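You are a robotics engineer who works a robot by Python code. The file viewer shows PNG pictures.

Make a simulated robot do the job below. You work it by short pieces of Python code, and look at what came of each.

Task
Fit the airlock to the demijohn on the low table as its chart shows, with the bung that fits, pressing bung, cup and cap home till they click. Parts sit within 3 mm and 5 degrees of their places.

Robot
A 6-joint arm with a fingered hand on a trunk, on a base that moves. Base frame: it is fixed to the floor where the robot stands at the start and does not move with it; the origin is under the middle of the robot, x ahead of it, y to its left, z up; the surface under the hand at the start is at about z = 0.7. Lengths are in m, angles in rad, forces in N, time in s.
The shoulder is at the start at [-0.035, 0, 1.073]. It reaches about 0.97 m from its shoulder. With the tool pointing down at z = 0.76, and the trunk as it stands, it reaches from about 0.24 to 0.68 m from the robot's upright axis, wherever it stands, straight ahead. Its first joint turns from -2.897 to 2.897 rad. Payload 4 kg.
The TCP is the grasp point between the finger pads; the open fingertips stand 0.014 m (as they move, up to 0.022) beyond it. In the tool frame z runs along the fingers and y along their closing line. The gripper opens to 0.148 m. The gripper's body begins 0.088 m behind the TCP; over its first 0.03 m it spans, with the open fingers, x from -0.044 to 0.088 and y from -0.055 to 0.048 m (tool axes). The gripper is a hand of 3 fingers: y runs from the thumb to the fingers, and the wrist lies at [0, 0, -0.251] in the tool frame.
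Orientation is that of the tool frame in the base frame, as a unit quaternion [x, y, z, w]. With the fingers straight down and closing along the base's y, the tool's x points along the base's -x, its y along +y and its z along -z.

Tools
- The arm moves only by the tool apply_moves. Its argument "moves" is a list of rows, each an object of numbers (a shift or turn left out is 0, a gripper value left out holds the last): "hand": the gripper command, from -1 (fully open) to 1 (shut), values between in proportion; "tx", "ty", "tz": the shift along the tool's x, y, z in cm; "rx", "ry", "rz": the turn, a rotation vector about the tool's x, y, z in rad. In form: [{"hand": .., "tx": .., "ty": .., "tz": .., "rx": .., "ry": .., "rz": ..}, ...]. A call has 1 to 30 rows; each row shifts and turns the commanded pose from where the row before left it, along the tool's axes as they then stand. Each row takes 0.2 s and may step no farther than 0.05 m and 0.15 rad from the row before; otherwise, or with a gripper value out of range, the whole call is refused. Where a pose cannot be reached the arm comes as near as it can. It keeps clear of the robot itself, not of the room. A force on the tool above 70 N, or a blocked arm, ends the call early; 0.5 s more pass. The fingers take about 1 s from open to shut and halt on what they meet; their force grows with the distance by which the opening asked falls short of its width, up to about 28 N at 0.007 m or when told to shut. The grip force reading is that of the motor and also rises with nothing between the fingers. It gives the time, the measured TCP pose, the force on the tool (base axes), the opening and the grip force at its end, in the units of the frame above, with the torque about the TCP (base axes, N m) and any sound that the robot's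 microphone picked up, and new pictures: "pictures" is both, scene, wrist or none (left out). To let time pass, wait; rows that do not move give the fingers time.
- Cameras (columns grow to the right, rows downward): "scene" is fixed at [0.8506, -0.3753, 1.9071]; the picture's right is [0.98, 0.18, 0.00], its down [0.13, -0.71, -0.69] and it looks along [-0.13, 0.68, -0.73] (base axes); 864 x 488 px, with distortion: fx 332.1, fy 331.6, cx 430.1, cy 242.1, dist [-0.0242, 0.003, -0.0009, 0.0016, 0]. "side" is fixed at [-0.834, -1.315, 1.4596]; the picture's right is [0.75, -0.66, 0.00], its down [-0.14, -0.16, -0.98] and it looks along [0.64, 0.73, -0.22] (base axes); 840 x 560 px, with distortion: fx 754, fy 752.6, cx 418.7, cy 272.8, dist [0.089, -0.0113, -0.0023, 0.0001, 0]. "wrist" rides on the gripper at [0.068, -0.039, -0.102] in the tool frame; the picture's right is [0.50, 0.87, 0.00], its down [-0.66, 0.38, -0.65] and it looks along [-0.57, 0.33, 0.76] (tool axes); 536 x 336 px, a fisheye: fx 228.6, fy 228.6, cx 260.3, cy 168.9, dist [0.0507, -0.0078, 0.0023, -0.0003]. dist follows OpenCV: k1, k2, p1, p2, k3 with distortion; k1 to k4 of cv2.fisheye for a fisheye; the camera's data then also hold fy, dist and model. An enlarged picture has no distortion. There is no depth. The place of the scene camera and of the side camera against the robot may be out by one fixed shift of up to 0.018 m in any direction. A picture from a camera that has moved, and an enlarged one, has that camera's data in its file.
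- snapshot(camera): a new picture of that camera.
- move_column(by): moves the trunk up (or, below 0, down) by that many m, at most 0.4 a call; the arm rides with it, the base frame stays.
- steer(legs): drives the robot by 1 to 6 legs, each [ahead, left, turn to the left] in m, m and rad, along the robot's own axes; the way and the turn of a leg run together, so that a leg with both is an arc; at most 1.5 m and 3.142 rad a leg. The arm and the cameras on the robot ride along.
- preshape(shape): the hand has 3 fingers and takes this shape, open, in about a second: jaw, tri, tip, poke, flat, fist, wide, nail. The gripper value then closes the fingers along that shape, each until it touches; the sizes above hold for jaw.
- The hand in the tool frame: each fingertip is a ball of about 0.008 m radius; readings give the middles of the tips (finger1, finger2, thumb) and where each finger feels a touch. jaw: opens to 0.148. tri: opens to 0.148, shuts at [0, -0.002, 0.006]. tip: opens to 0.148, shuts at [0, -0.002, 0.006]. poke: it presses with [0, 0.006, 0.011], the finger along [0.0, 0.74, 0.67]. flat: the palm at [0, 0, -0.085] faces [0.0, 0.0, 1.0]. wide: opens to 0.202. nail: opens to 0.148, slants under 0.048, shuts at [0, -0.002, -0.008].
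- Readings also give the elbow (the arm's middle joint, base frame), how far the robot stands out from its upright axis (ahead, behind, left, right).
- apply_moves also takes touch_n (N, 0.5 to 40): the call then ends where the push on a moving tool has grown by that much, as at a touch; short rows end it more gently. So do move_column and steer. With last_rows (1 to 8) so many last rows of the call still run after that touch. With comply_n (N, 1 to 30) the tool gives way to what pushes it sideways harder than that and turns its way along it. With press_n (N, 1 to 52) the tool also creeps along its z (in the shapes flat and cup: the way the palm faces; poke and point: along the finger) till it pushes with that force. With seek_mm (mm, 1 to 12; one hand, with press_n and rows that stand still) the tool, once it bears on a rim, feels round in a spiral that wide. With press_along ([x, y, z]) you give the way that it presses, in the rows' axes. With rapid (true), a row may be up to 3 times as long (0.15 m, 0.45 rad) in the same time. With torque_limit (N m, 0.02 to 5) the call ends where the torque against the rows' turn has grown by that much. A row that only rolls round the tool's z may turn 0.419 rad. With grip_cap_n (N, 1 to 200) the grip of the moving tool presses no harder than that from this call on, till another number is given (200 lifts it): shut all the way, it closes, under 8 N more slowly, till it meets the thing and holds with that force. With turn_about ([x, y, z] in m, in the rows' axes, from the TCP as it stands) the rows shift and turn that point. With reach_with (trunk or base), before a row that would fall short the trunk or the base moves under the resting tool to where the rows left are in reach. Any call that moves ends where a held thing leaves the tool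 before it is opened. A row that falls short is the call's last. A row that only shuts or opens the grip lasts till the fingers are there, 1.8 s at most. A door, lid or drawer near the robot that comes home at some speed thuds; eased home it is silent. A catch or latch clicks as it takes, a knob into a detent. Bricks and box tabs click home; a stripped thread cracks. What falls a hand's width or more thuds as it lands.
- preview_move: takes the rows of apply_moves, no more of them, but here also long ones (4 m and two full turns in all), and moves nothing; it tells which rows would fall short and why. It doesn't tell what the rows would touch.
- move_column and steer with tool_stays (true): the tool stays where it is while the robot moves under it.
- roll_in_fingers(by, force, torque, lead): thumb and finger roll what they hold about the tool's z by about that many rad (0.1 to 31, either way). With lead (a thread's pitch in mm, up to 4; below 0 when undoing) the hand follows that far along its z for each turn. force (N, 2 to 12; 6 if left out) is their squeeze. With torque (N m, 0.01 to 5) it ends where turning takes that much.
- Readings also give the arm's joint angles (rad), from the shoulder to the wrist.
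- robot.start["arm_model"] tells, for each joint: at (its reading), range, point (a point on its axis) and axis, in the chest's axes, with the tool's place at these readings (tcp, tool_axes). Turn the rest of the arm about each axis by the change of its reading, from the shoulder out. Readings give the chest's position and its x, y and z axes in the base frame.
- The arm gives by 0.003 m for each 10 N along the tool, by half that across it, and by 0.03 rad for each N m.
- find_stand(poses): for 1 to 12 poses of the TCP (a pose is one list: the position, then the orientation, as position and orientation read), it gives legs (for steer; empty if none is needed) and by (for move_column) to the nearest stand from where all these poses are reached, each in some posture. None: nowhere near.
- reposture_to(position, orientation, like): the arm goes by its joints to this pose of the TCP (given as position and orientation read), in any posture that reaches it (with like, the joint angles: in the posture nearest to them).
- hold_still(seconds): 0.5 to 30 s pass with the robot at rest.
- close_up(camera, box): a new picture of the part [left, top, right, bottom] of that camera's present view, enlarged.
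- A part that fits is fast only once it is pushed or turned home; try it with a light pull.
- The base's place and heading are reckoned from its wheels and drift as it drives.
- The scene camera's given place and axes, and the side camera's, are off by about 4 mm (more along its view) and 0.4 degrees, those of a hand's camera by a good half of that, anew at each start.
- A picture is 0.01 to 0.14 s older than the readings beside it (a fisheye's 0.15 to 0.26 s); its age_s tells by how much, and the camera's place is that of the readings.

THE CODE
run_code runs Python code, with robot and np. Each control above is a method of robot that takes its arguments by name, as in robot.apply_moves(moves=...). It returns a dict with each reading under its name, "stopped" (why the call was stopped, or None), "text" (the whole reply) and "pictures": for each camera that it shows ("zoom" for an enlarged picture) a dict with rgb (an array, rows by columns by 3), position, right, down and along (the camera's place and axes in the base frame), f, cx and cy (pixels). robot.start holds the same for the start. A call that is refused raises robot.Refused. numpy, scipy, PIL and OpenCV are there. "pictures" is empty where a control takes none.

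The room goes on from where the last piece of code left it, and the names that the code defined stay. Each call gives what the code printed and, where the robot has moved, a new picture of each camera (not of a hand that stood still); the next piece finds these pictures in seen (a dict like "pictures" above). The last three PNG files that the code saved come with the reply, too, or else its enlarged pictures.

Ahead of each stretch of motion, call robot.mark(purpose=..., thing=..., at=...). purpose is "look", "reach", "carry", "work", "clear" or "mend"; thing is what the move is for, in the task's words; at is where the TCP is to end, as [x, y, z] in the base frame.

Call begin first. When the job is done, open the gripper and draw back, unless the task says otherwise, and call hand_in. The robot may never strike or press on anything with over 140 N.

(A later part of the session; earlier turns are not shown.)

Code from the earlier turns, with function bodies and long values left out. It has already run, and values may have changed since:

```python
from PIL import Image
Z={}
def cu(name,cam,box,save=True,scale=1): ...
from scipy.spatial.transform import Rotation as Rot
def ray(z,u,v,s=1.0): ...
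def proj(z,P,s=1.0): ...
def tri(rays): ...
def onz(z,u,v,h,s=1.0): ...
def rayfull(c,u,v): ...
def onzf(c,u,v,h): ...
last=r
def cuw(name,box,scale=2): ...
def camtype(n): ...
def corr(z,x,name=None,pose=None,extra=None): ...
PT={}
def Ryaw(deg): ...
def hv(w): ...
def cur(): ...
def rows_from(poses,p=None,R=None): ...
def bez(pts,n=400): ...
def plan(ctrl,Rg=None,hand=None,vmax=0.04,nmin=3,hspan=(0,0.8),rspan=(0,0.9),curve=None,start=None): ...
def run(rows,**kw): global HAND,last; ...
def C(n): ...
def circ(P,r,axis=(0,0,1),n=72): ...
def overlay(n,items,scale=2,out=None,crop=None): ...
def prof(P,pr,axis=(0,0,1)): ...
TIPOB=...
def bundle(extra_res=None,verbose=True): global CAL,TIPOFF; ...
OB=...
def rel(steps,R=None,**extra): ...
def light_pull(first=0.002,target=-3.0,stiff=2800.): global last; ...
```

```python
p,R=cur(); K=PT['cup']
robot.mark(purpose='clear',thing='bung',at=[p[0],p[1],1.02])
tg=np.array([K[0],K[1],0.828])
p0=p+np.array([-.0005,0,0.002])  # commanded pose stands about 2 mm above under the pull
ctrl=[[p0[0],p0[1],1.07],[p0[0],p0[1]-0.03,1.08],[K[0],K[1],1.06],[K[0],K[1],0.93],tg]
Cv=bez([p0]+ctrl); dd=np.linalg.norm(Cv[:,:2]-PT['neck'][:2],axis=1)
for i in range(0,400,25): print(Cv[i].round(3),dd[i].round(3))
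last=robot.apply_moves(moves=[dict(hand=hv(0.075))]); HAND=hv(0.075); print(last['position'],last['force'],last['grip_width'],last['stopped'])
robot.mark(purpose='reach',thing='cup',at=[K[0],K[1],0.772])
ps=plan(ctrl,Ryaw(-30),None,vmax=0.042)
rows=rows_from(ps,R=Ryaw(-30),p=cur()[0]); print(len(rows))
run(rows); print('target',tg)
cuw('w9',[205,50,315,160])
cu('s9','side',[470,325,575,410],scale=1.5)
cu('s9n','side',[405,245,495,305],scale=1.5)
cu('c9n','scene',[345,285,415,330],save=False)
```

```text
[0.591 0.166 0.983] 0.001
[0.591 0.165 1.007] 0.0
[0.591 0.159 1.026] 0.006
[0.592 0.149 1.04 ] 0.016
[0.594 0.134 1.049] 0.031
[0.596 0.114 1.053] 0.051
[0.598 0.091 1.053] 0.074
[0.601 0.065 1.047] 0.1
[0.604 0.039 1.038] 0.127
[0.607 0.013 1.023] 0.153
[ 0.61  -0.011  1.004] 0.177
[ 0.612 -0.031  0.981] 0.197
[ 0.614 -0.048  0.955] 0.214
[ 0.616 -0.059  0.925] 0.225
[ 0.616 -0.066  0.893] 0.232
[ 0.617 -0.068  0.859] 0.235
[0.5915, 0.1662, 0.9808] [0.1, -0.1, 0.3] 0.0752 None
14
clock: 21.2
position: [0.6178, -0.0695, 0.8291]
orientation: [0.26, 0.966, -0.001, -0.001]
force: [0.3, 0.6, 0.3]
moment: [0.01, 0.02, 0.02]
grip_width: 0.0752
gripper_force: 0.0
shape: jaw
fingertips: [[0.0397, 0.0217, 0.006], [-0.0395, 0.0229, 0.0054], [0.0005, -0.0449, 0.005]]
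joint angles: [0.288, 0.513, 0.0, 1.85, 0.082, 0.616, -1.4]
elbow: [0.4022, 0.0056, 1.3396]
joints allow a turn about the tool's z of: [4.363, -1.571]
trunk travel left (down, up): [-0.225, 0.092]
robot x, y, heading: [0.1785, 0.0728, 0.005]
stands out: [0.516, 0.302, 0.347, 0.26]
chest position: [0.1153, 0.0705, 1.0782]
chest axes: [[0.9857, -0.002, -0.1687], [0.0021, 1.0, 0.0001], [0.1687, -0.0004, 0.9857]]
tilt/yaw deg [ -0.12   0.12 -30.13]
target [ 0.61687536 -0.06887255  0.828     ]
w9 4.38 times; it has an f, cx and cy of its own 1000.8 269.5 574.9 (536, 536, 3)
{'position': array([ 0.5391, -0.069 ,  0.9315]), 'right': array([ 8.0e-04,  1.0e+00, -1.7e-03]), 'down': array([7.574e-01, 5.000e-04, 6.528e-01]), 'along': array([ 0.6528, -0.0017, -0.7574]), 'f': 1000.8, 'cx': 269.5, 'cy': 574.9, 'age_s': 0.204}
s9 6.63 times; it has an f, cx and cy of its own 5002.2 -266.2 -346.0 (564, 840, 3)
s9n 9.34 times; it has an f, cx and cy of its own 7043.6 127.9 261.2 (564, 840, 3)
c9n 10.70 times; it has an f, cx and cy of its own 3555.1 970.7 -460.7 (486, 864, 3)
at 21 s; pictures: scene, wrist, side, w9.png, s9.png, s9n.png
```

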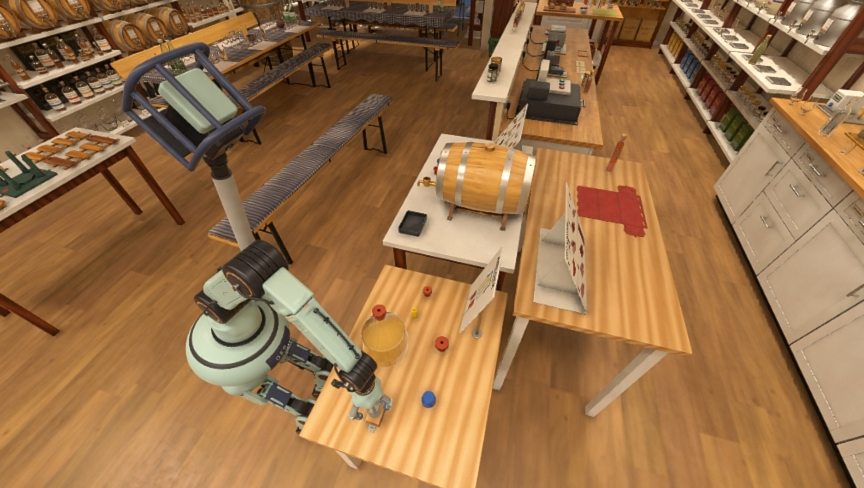

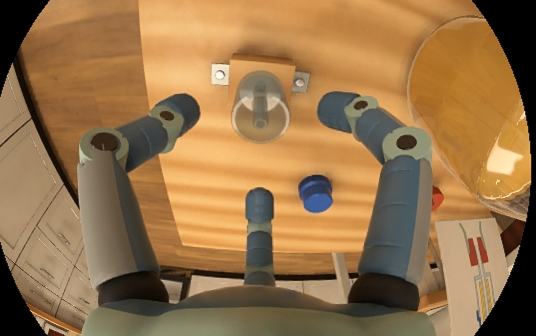

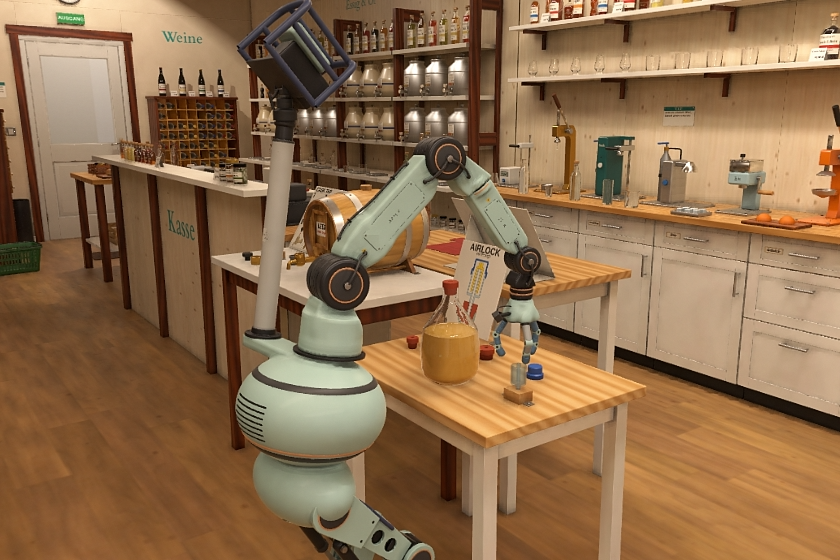

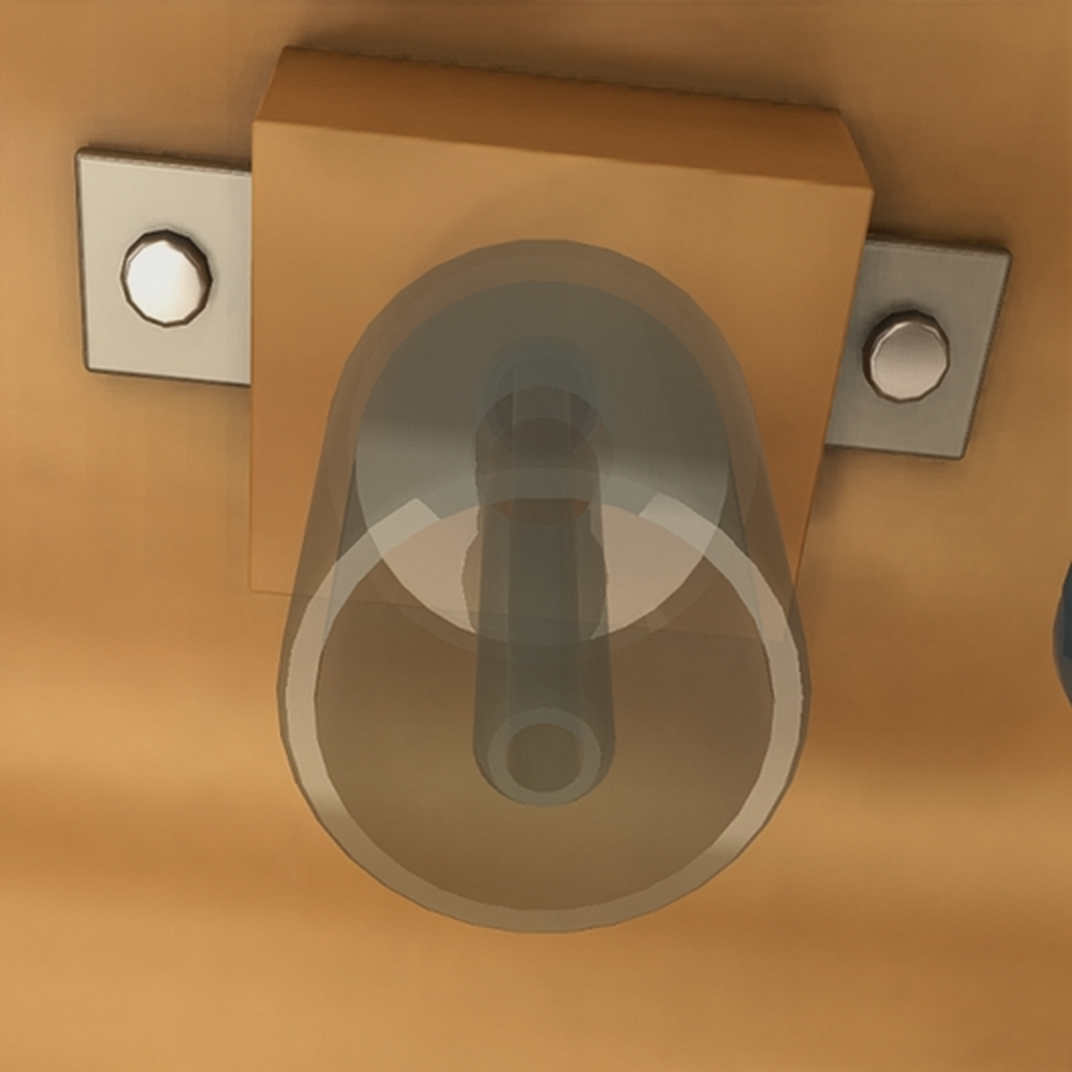

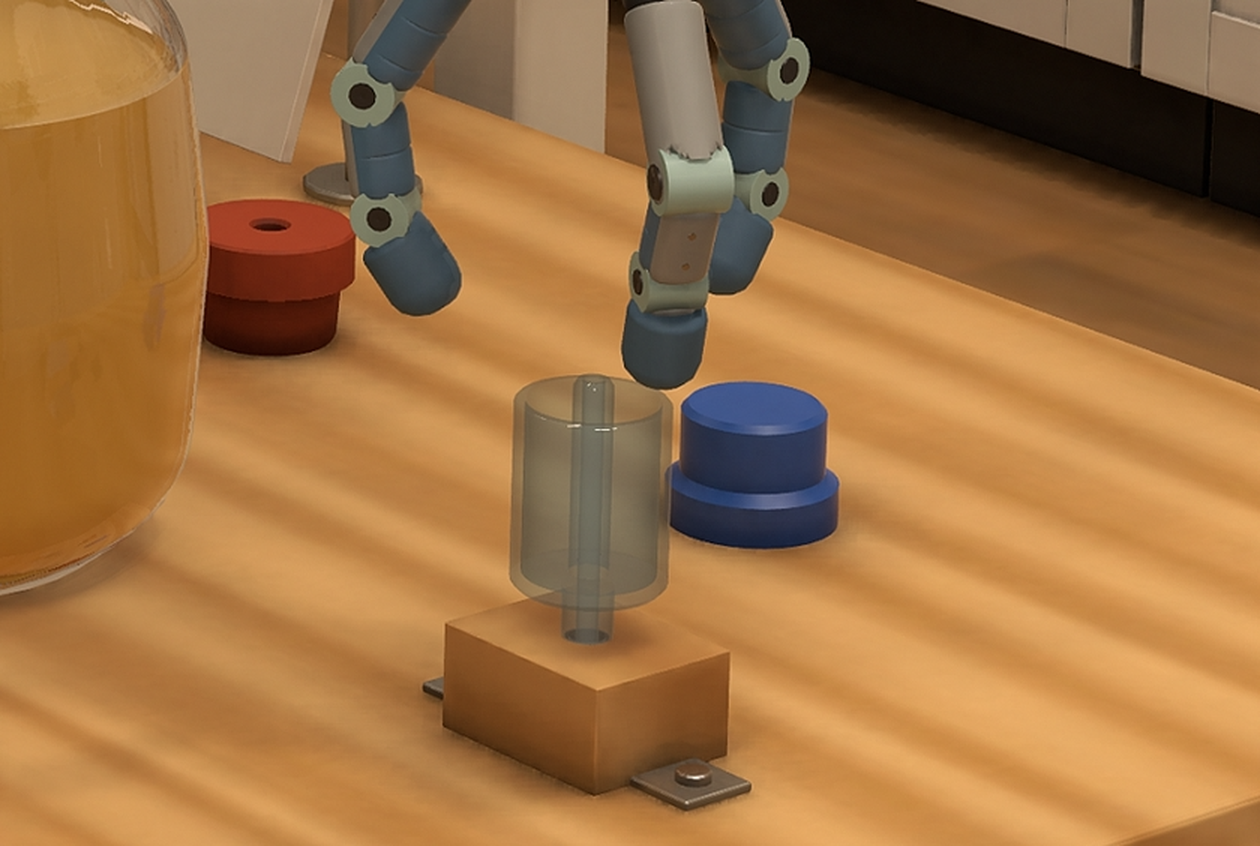

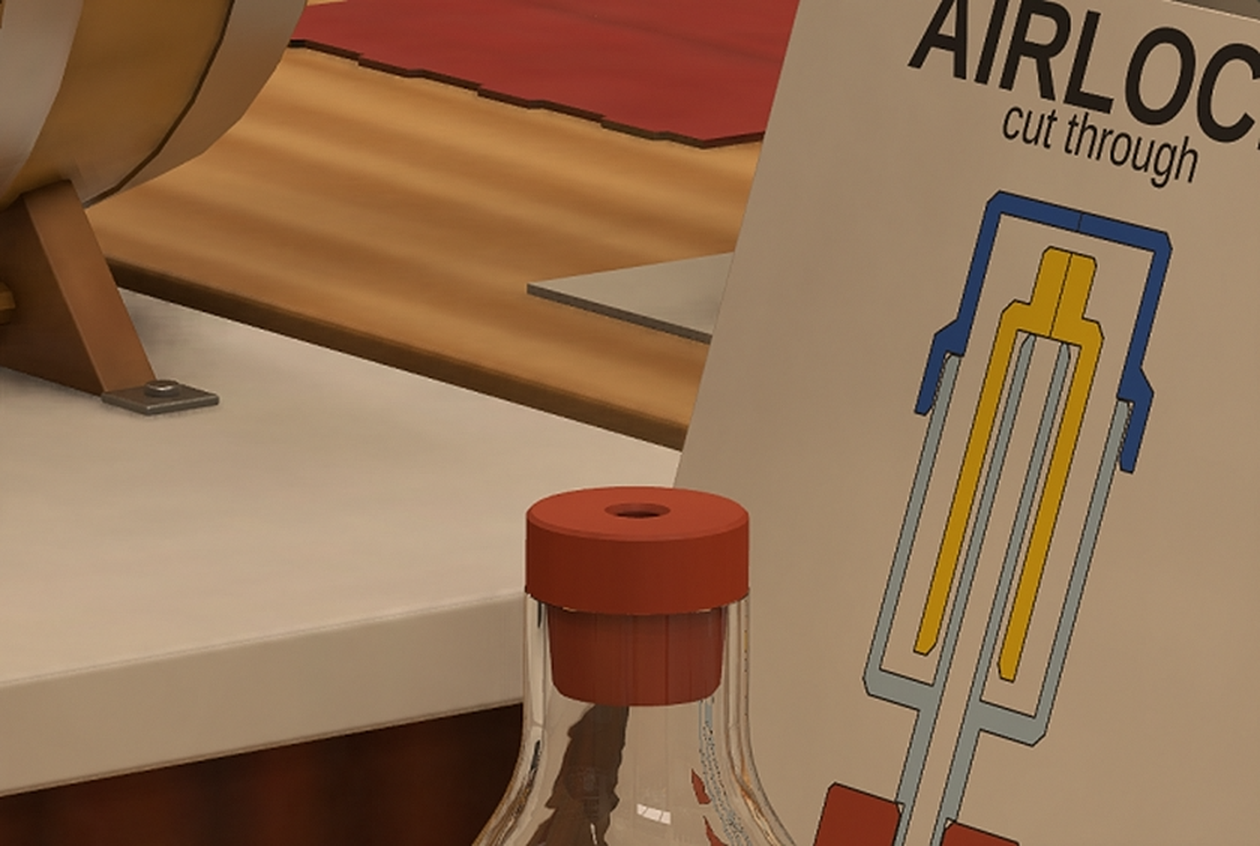

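```python
cuw('w9_cap',[280,155,355,230],scale=1.5)
Image.fromarray(Z['c9n']['rgb']).resize((1296,729),Image.LANCZOS).save('c9n.png')
p,R=cur(); ft=np.array(last['fingertips'])
OB+=[('w9','tube',544,757,2,1.5),('w9','screw',166,279,2,1.5),('w9','screw2',906,357,2,1.5),('s9','tube',594,380,1.5,1.5),('s9','cap',754,404,1.5,1),('s9n','hole',637,510,1.5,1)]
TIPOB+=[('s9',p,R,ft[0],423,279,1.5,.7),('s9',p,R,ft[2],663,350,1.5,.6)]
```

```text
w9_cap 6.53 times; it has an f, cx and cy of its own 1492.9 -129.5 100.9 (536, 536, 3)
{'position': array([ 0.5391, -0.069 ,  0.9315]), 'right': array([ 8.0e-04,  1.0e+00, -1.7e-03]), 'down': array([7.574e-01, 5.000e-04, 6.528e-01]), 'along': array([ 0.6528, -0.0017, -0.7574]), 'f': 1492.9, 'cx': -129.5, 'cy': 100.9, 'age_s': 0.204}
at 21 s; pictures: w9_cap.png, c9n.png
```

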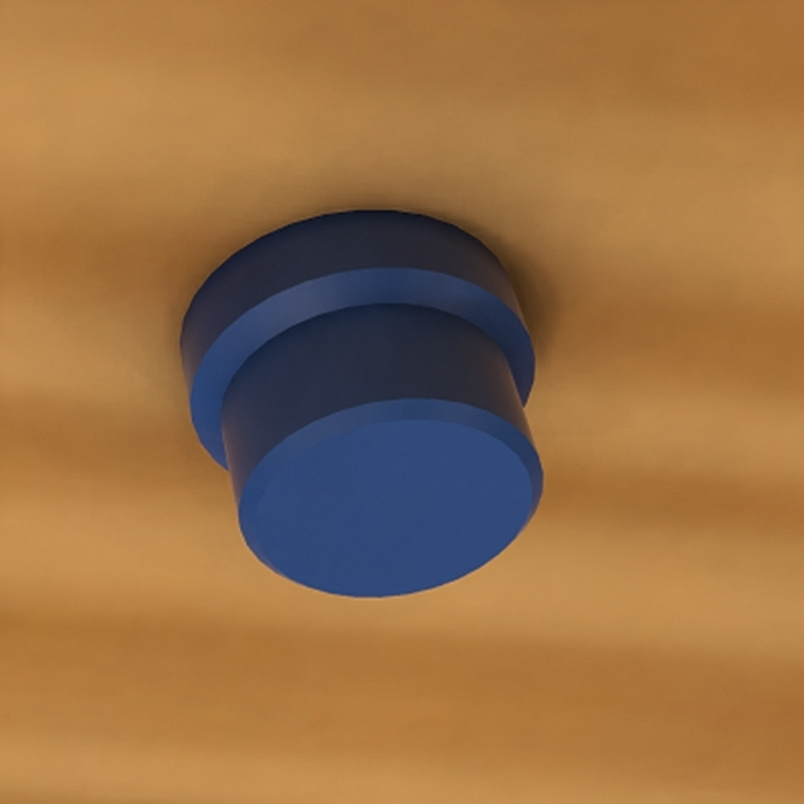

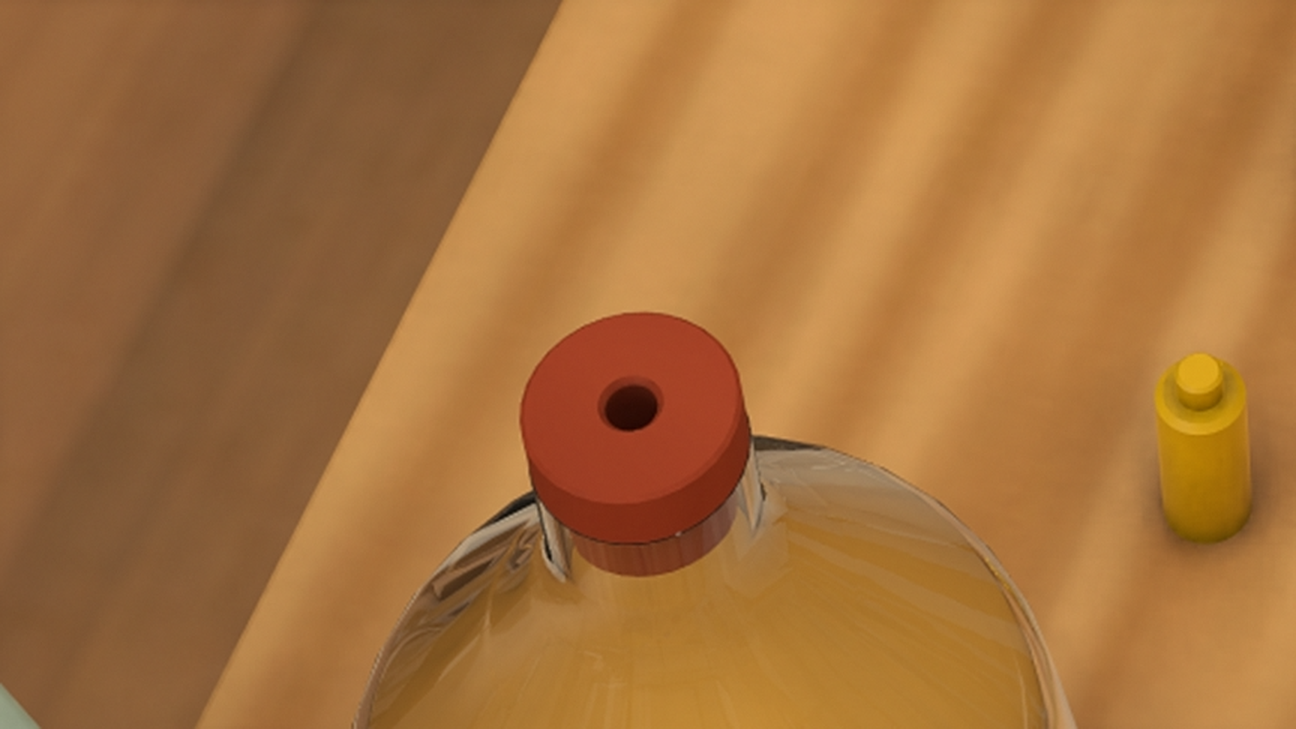

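```python
OB+=[('c9n','hole',631,403.5,1.5,1),('w9_cap','cap',393,511,1.5,2)]
s=bundle()
print(cur()[0])
```

```text
bL [0.7944 0.2179 0.7336] [0.8 0.7 1.5]
bM [ 0.7332 -0.0895  0.7335] [0.5 0.4 1.5]
bS [0.694  0.4486 0.7336] [1.1 1.  1.5]
bell [0.6628 0.3309 0.7599] [1.  0.9 1.9]
cap [0.7806 0.0119 0.7322] [0.7 0.5 1.5]
cup [ 0.6164 -0.0688  0.7938] [0.6 0.5 1.5]
held1 [0.5877 0.1677 1.0208] [0.7 0.4 1.5]
hole [0.5904 0.1652 0.9849] [0.8 0.6 1.5]
neck [0.5906 0.1651 0.9692] [0.8 0.6 1.5]
screw [ 0.6121 -0.11    0.7033] [0.6 0.5 1.5]
screw2 [ 0.6209 -0.0268  0.7032] [0.6 0.5 1.5]
tube [ 0.6166 -0.0684  0.7996] [0.5 0.4 1.4]
cal [ 4.1  1.8  0.8  3.8 -1.7 -2.6  4.1  1.3  6.4  1.6  3.2 -3.4  0.2  1.
  0.1 -3.1  2.8  2.9  0.7  0.6 -1.3] tipoff [2.9 0.9]
cost 73.16287737255742 100
poses [[ 0.   0.  -0.   0.1  0.1 -0.1]
 [-0.2  0.2 -0.2  0.7  0.4  0.2]
 [ 0.3 -0.1  0.4 -0.1 -1.  -0.4]
 [-7.8 -2.1 -1.7  1.3 -0.6 -0.1]
 [-0.  -0.1 -0.1 -0.4  0.2 -0.1]]
[('w2_fl', '[ 0.7391 -0.0902  0.786 ]', [-3.1, 2.0]), ('w2_fr', '[ 0.7391 -0.0902  0.786 ]', [0.4, 1.6]), ('w2_f2', '[ 0.7391 -0.0902  0.786 ]', [1.4, -1.8]), ('s2_hand', '[ 0.7391 -0.0902  0.786 ]', [1.8, -1.1])] [1.29840632]
[ 0.6178 -0.0695  0.8291]
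at 21 s; pictures: none, as the robot has not moved
```

```python
tg=np.array([0.6165,-0.0688,0.7715])
ps=plan([[tg[0],tg[1],0.81],tg],None,hv(0.06),vmax=0.02,hspan=(0.3,1))
rows=rows_from(ps)+[dict(hand=1.0)]
robot.mark(purpose='reach',thing='cup',at=tg.tolist())
run(rows); print('target',tg)
cu('s10','side',[470,325,575,410],scale=1.5)
```

```text
clock: 23.6
position: [0.6162, -0.0683, 0.7732]
orientation: [0.26, 0.966, -0.001, -0.001]
force: [0.2, -0.3, -0.2]
moment: [0.03, -0.04, 0.01]
grip_width: 0.0411
gripper_force: 28.0
shape: jaw
fingertips: [[0.0204, 0.013, 0.0045], [-0.0213, 0.0116, 0.004], [0.0001, -0.0256, 0.0033]]
touch: [[0.0173, 0.0105, 0.0039], [-0.0169, 0.01, 0.0057], [-0.0006, -0.0212, 0.0049]]
joint angles: [0.283, 0.63, 0.0, 1.852, 0.096, 0.499, -1.41]
elbow: [0.4303, 0.0013, 1.3084]
joints allow a turn about the tool's z of: [4.363, -1.571]
trunk travel left (down, up): [-0.225, 0.092]
robot x, y, heading: [0.1785, 0.0728, 0.005]
stands out: [0.503, 0.302, 0.347, 0.26]
chest position: [0.1152, 0.0705, 1.0782]
chest axes: [[0.9857, -0.002, -0.1686], [0.0021, 1.0, 0.0], [0.1686, -0.0004, 0.9857]]
tilt/yaw deg [ -0.12   0.12 -30.13]
target [ 0.6165 -0.0688  0.7715]
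s10 6.63 times; it has an f, cx and cy of its own 5002.2 -266.2 -346.0 (564, 840, 3)
at 24 s; pictures: scene, wrist, side, s10.png
```

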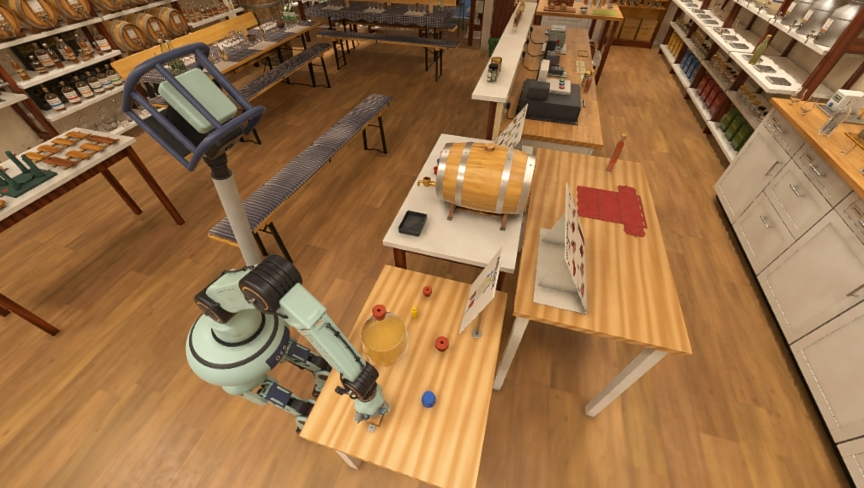

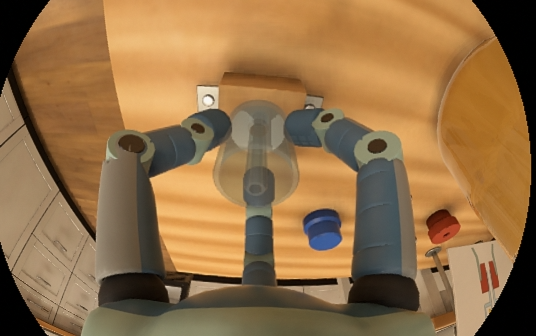

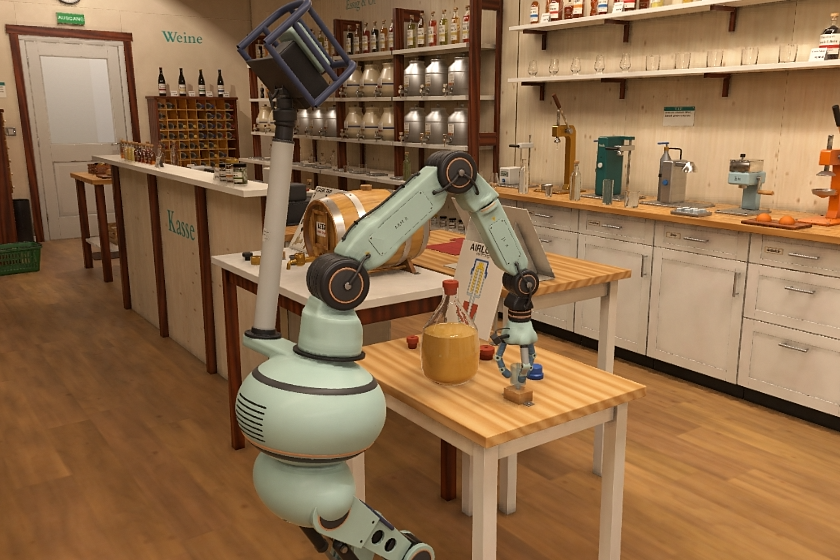

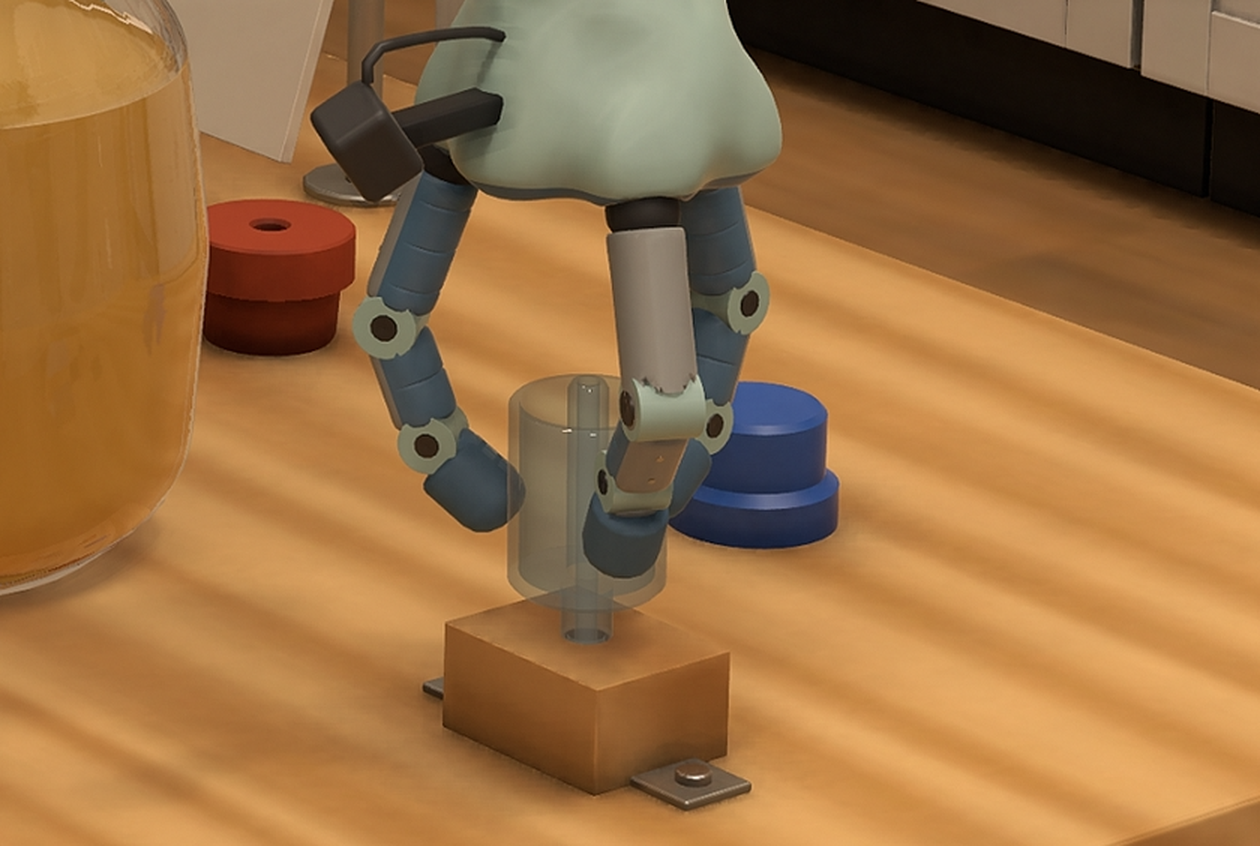

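```python
p,R=cur(); H=PT['hole']
tg=np.array([H[0]+.001,H[1]-.001,1.070])
p1=p+[0,0,0.045]
C2=bez([p1,[p[0],p[1],0.98],[p[0],p[1]+0.01,1.15],[tg[0],tg[1],1.15],tg])
Cv=np.vstack([np.linspace(p,p1,40)[:-1],C2]); dd=np.linalg.norm(Cv[:,:2]-H[:2],axis=1)
for i in range(0,440,40): print(Cv[i].round(3),dd[i].round(3))
ps=plan(None,R,None,vmax=0.038,curve=Cv)
rows=rows_from(ps); print(len(rows),[round(r_['tz'],1) for r_ in rows],robot.preview_move(moves=rows)['text'])
robot.mark(purpose='carry',thing='cup',at=[H[0],H[1],1.03])
run(rows); print('target',tg)
cuw('w11',[200,60,320,215])
cu('s11','side',[405,240,495,305],scale=1.5)
cu('c11','scene',[340,275,420,330],scale=1.5)
```

```text
[ 0.616 -0.068  0.773] 0.235
[ 0.616 -0.068  0.82 ] 0.235
[ 0.616 -0.067  0.884] 0.234
[ 0.615 -0.06   0.946] 0.227
[ 0.614 -0.046  1.001] 0.212
[ 0.612 -0.022  1.048] 0.189
[0.608 0.009 1.083] 0.157
[0.604 0.047 1.106] 0.119
[0.6   0.088 1.115] 0.078
[0.596 0.125 1.112] 0.04
[0.593 0.154 1.096] 0.012
18 [-0.5, -1.6, -2.4, -3.1, -3.5, -3.7, -3.6, -3.5, -3.4, -3.1, -2.6, -1.9, -1.1, -0.1, 0.9, 1.6, 1.4, 0.5] every row is in reach
fingertips at the last pose, as now bent (base frame): [[0.578, 0.185, 1.065], [0.614, 0.163, 1.066], [0.577, 0.141, 1.066]]
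clock: 27.5
position: [0.5907, 0.164, 1.07]
orientation: [0.26, 0.966, -0.001, -0.001]
force: [-0.2, -0.4, -0.4]
moment: [0.03, 0.02, 0.01]
grip_width: 0.0411
gripper_force: 28.3
shape: jaw
fingertips: [[0.0214, 0.0117, 0.0036], [-0.0213, 0.0116, 0.004], [0.0001, -0.0256, 0.0033]]
touch: [[0.0173, 0.0102, 0.0044], [-0.017, 0.0105, 0.0038], [-0.0001, -0.0218, 0.0041]]
joint angles: [-0.237, 0.07, 0.0, 1.758, -0.045, 1.15, -0.796]
elbow: [0.27, 0.0854, 1.4293]
joints allow a turn about the tool's z of: [3.665, -2.094]
trunk travel left (down, up): [-0.225, 0.092]
robot x, y, heading: [0.1785, 0.0728, 0.005]
stands out: [0.476, 0.302, 0.347, 0.26]
chest position: [0.1152, 0.0705, 1.0782]
chest axes: [[0.9857, -0.002, -0.1686], [0.0021, 1.0, 0.0], [0.1686, -0.0004, 0.9857]]
tilt/yaw deg [ -0.12   0.12 -30.13]
target [0.59144801 0.16424879 1.07      ]
w11 3.21 times; it has an f, cx and cy of its own 734.8 269.1 382.6 (536, 536, 3)
{'position': array([0.51  , 0.164 , 1.1724]), 'right': array([ 8.0e-04,  1.0e+00, -1.2e-03]), 'down': array([7.568e-01, 1.000e-04, 6.536e-01]), 'along': array([ 0.6536, -0.0015, -0.7568]), 'f': 734.8, 'cx': 269.1, 'cy': 382.6, 'age_s': 0.196}
s11 8.67 times; it has an f, cx and cy of its own 6534.6 149.0 284.5 (564, 840, 3)
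c11 8.77 times; it has an f, cx and cy of its own 2911.2 873.5 -289.2 (486, 864, 3)
at 28 s; pictures: scene, wrist, side, w11.png, s11.png, c11.png
```

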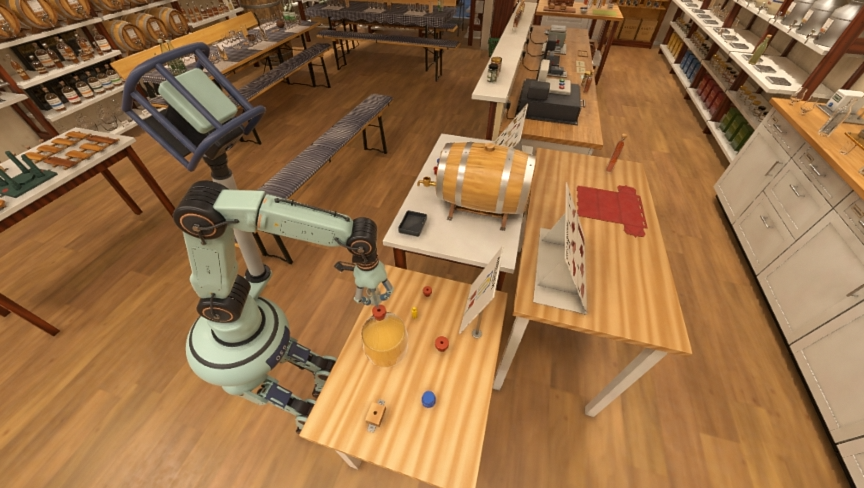

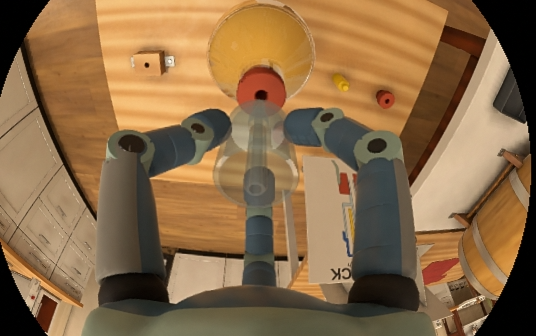

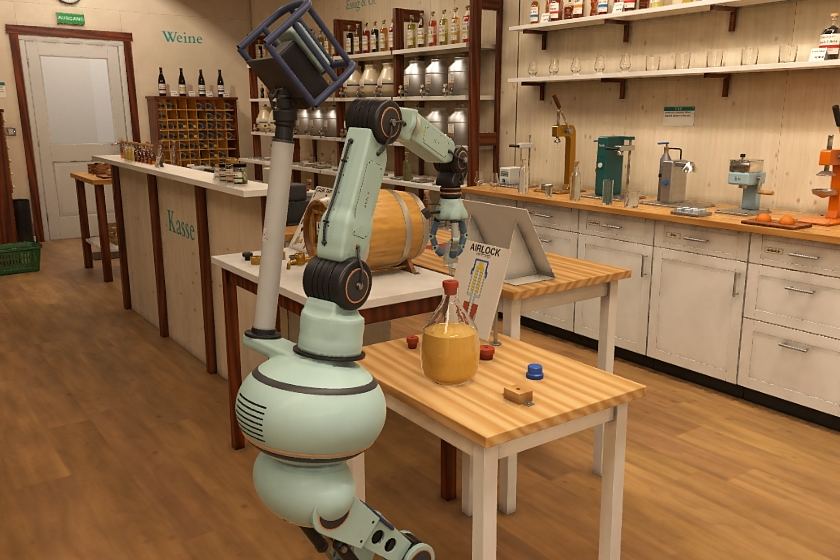

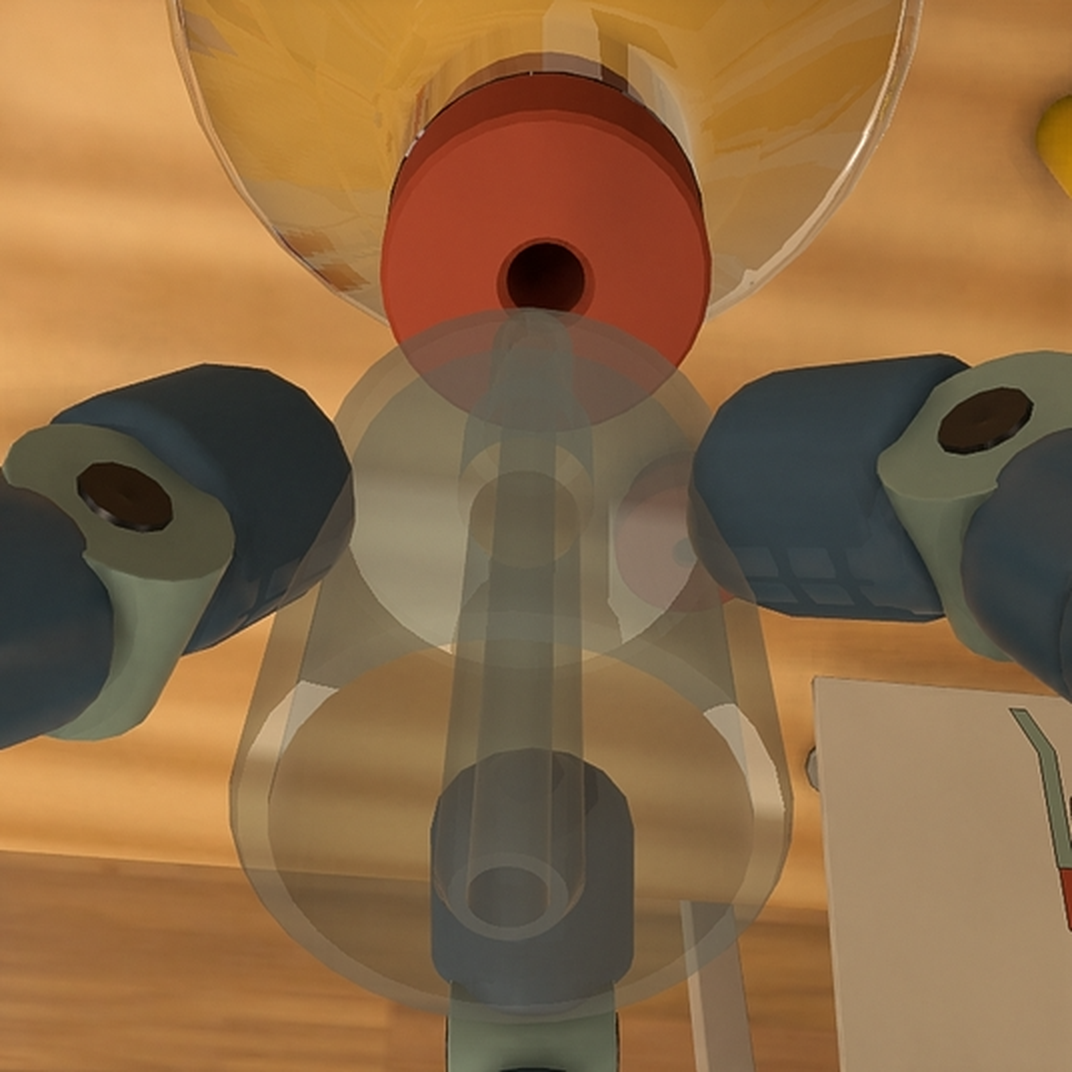

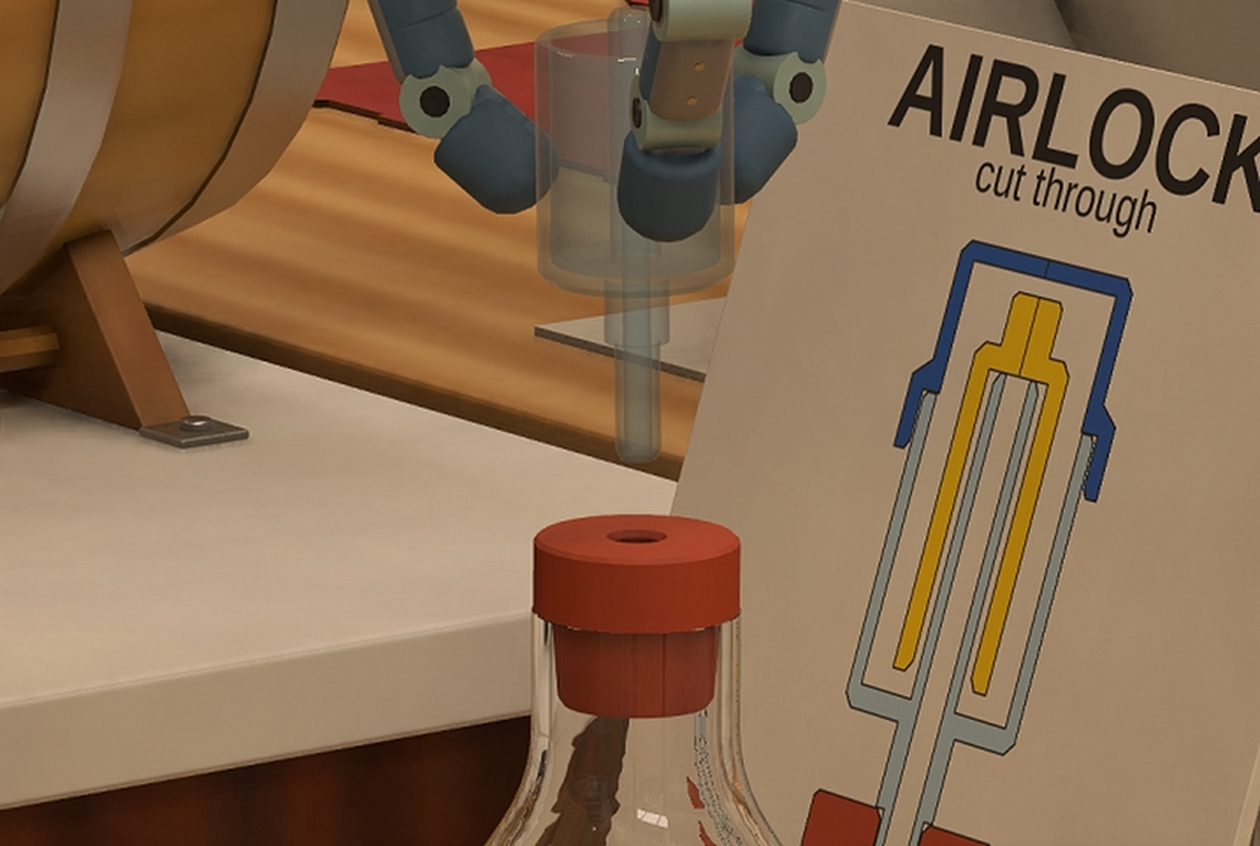

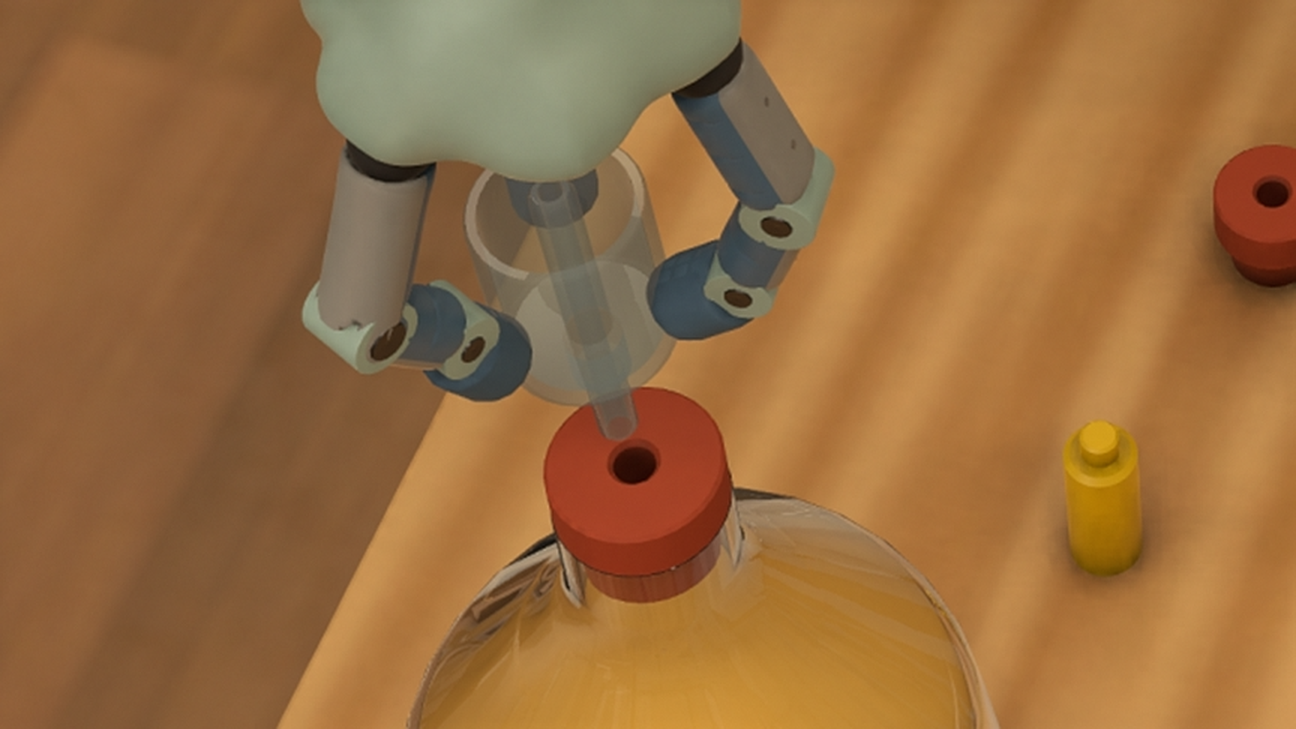

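```python
OB+=[('w11','hole',546,283,2,1),('c11','hole',633,462,1.5,1),('s11','hole',636.5,536,1.5,1),
     ('s11','stem',639,458,1.5,1),('c11','stem',620,428,1.5,1.5),('w11','stem',531,339,2,2),
     ('s11','ttop',633,14,1.5,1.5),('c11','ttop',549,192,1.5,1.5),('w11','ttop',508,896,2,1.5)]
s=bundle()
print('tip->hole',(PT['hole']-PT['stem'])*1000)
ax=PT['ttop']-PT['stem']; print('len',np.linalg.norm(ax),'tilt deg',np.degrees(ax[:2]/ax[2]))
a=ax/np.linalg.norm(ax)
cu('w11b','wrist',[235,75,290,130],save=False)
overlay('w11b',prof(PT['stem'],[(0,8),(1.5,10),(26,14)],a)+prof(PT['hole'],[(0,13)]),2)
overlay('c11',prof(PT['stem'],[(0,8),(26,14),(92,42.4)],a)+prof(PT['hole'],[(0,13)]),3,crop=(800,250,1600,1150))
```

```text
bL [0.7944 0.2182 0.7335] [0.8 0.7 1.5]
bM [ 0.7332 -0.0895  0.7334] [0.5 0.4 1.5]
bS [0.6939 0.4489 0.7335] [1.1 1.  1.5]
bell [0.6626 0.331  0.7601] [0.9 0.9 1.9]
cap [0.7807 0.0121 0.7321] [0.7 0.5 1.5]
cup [ 0.6163 -0.0687  0.7937] [0.6 0.5 1.5]
held1 [0.5875 0.1678 1.021 ] [0.7 0.4 1.5]
hole [0.5901 0.1654 0.9852] [0.6 0.4 1.4]
neck [0.5904 0.1653 0.9694] [0.7 0.5 1.4]
screw [ 0.6122 -0.11    0.7031] [0.6 0.5 1.5]
screw2 [ 0.6209 -0.0267  0.703 ] [0.6 0.5 1.5]
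stem [0.5892 0.1636 1.003 ] [0.7 0.5 1.5]
ttop [0.5851 0.162  1.101 ] [0.8 0.4 1.5]
tube [ 0.6166 -0.0683  0.7995] [0.5 0.4 1.4]
cal [ 4.4  2.3  1.7  3.3 -1.8 -2.   1.9  0.1  8.1  1.4  3.5 -3.6  0.2  0.9
  0.2 -3.5  2.9  2.7  0.5  0.7 -1.4] tipoff [2.9 1. ]
cost 81.30883368482503 112
poses [[ 0.   0.  -0.   0.1  0.  -0.1]
 [ 0.  -0.1 -0.1 -0.1 -0.3 -0.1]
 [-0.3  0.3 -0.2  0.8  0.6  0.3]
 [ 0.2 -0.1  0.4 -0.1 -0.9 -0.4]
 [-7.9 -1.7 -1.4  0.7 -0.5 -0.1]
 [-0.  -0.1 -0.  -0.3  0.1 -0. ]]
[('w2_fl', '[ 0.7391 -0.0902  0.786 ]', [-3.2, 2.0]), ('w2_fr', '[ 0.7391 -0.0902  0.786 ]', [0.4, 1.6]), ('w2_f2', '[ 0.7391 -0.0902  0.786 ]', [1.4, -1.7]), ('s2_hand', '[ 0.7391 -0.0902  0.786 ]', [1.6, -1.1])] [1.46320698]
tip->hole [  0.85620226   1.77080085 -17.79206483]
len 0.0981188977912389 tilt deg [-2.41367875 -0.93839653]
w11b 8.75 times; it has an f, cx and cy of its own 1999.5 247.8 873.1 (536, 536, 3)
at 28 s; pictures: w11b_ov.png, c11_ov.png
```

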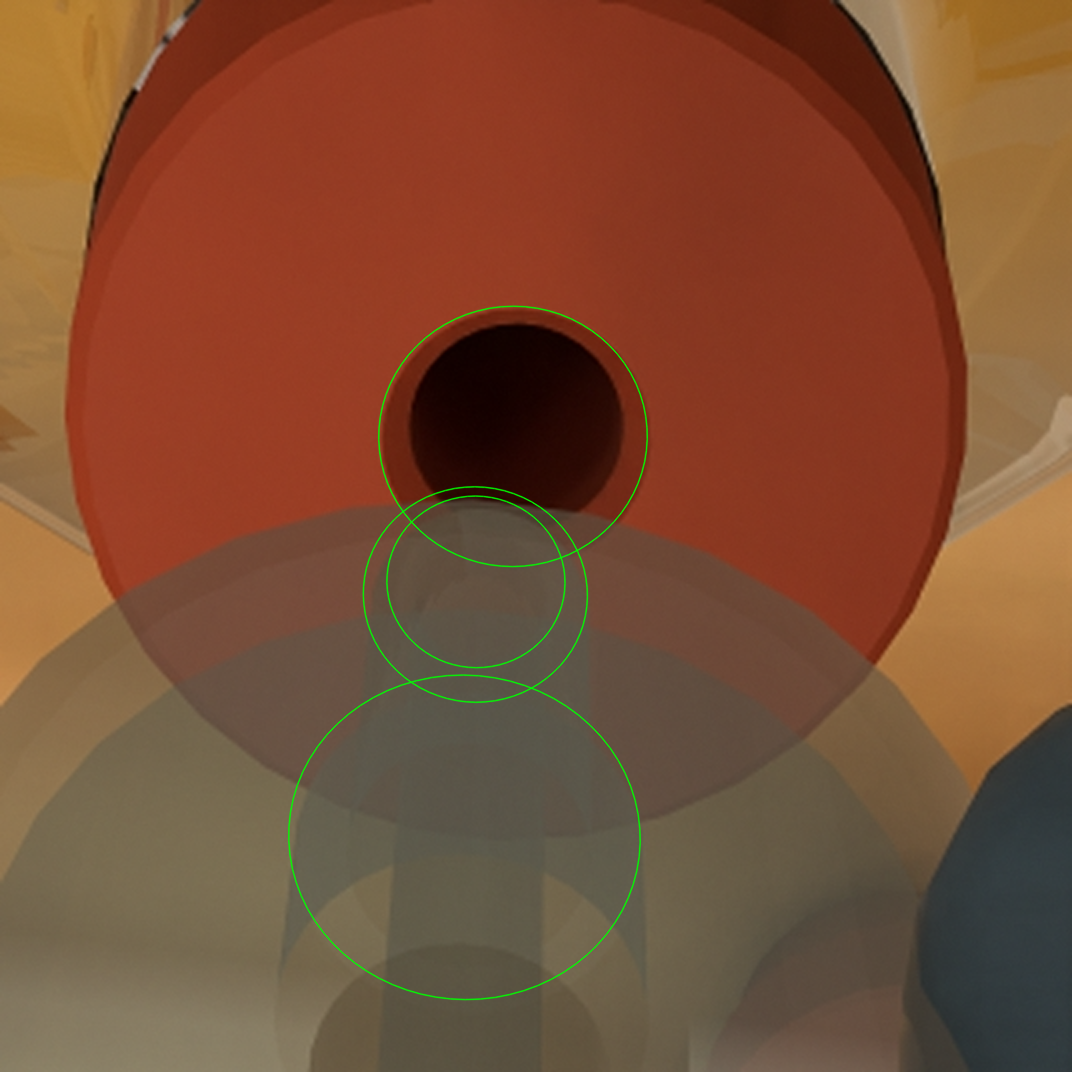

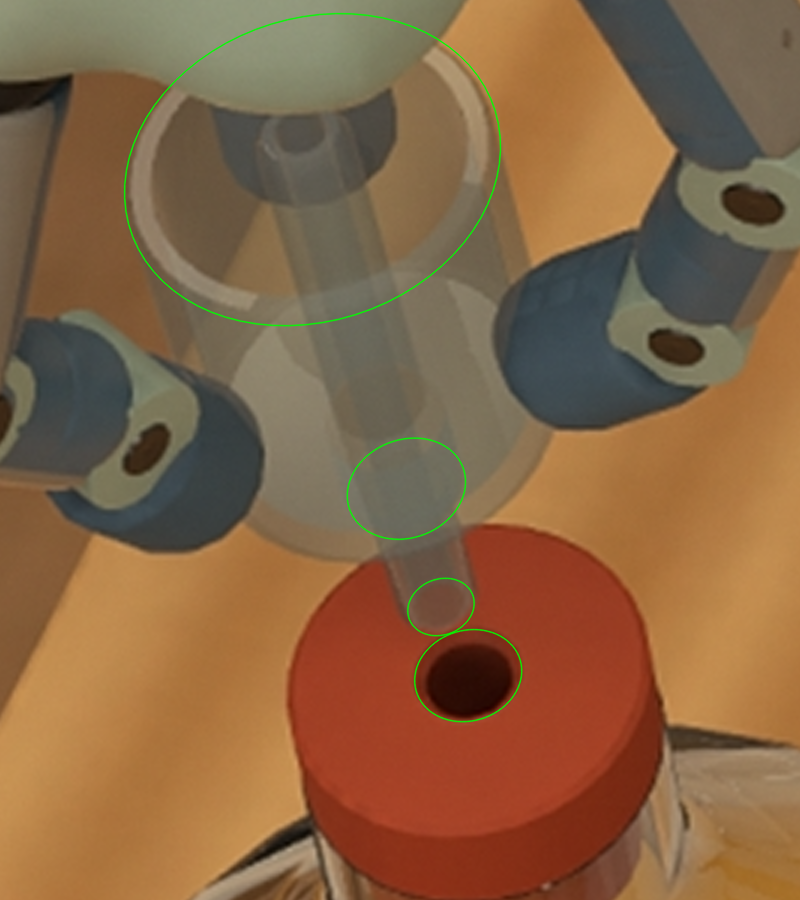

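```python
def align(tip,axis,goal,n=4,R=None):
    p,Rm=cur(); R=R or Rm
    axis=np.array(axis)/np.linalg.norm(axis); w=np.cross(axis,[0,0,1]); w=w/np.linalg.norm(w)*np.arcsin(np.linalg.norm(w)) if np.linalg.norm(w)>1e-9 else w
    ps=[]
    for i in range(1,n+1):
        u=i/n; s=u*u*(3-2*u); ul=min(1,u*1.34); sl=ul*ul*(3-2*ul)
        Rc=Rot.from_rotvec(w*sl); t=tip+(np.array(goal)-tip)*np.array([sl,sl,s])
        ps.append((t+Rc.apply(p-tip),Rc*R,None))
    return ps,R
ps,R=align(PT['stem'],a,PT['hole']+[0,0,0.003],4)
rows=rows_from(ps,p=cur()[0],R=R); RC=ps[-1][1]; print(ps[-1][0])
run(rows)
cuw('w12',[200,60,320,215])
cu('s12','side',[405,240,495,305],scale=1.5)
cu('c12','scene',[340,275,420,330],scale=1.5)
```

```text
[0.59437629 0.1668672  1.05507094]
clock: 28.6
position: [0.5949, 0.1664, 1.0547]
orientation: [0.259, 0.966, -0.013, -0.016]
force: [-0.3, 0.4, -0.6]
moment: [0.02, 0.0, -0.01]
grip_width: 0.0411
gripper_force: 28.1
shape: jaw
fingertips: [[0.0214, 0.0117, 0.0036], [-0.0213, 0.0116, 0.004], [0.0001, -0.0256, 0.0033]]
touch: [[0.0163, 0.011, 0.0037], [-0.0169, 0.0097, 0.0037], [0.0, -0.0213, 0.0046]]
joint angles: [-0.241, 0.122, 0.0, 1.73, -0.052, 1.168, -0.787]
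elbow: [0.2837, 0.0905, 1.4196]
joints allow a turn about the tool's z of: [3.665, -2.094]
trunk travel left (down, up): [-0.225, 0.092]
robot x, y, heading: [0.1785, 0.0728, 0.005]
stands out: [0.482, 0.302, 0.347, 0.26]
chest position: [0.1153, 0.0706, 1.0782]
chest axes: [[0.9857, -0.0021, -0.1686], [0.0021, 1.0, 0.0], [0.1686, -0.0003, 0.9857]]
tilt/yaw deg [ -1.51   1.85 -30.01]
w12 3.21 times; it has an f, cx and cy of its own 734.8 269.1 382.6 (536, 536, 3)
{'position': array([0.5198, 0.1681, 1.1602]), 'right': array([ 0.0024,  0.9998, -0.0177]), 'down': array([0.7833, 0.0091, 0.6215]), 'along': array([ 0.6216, -0.0154, -0.7832]), 'f': 734.8, 'cx': 269.1, 'cy': 382.6, 'age_s': 0.184}
s12 8.67 times; it has an f, cx and cy of its own 6534.6 149.0 284.5 (564, 840, 3)
c12 8.77 times; it has an f, cx and cy of its own 2911.2 873.5 -289.2 (486, 864, 3)
at 29 s; pictures: scene, wrist, side, w12.png, s12.png, c12.png
```

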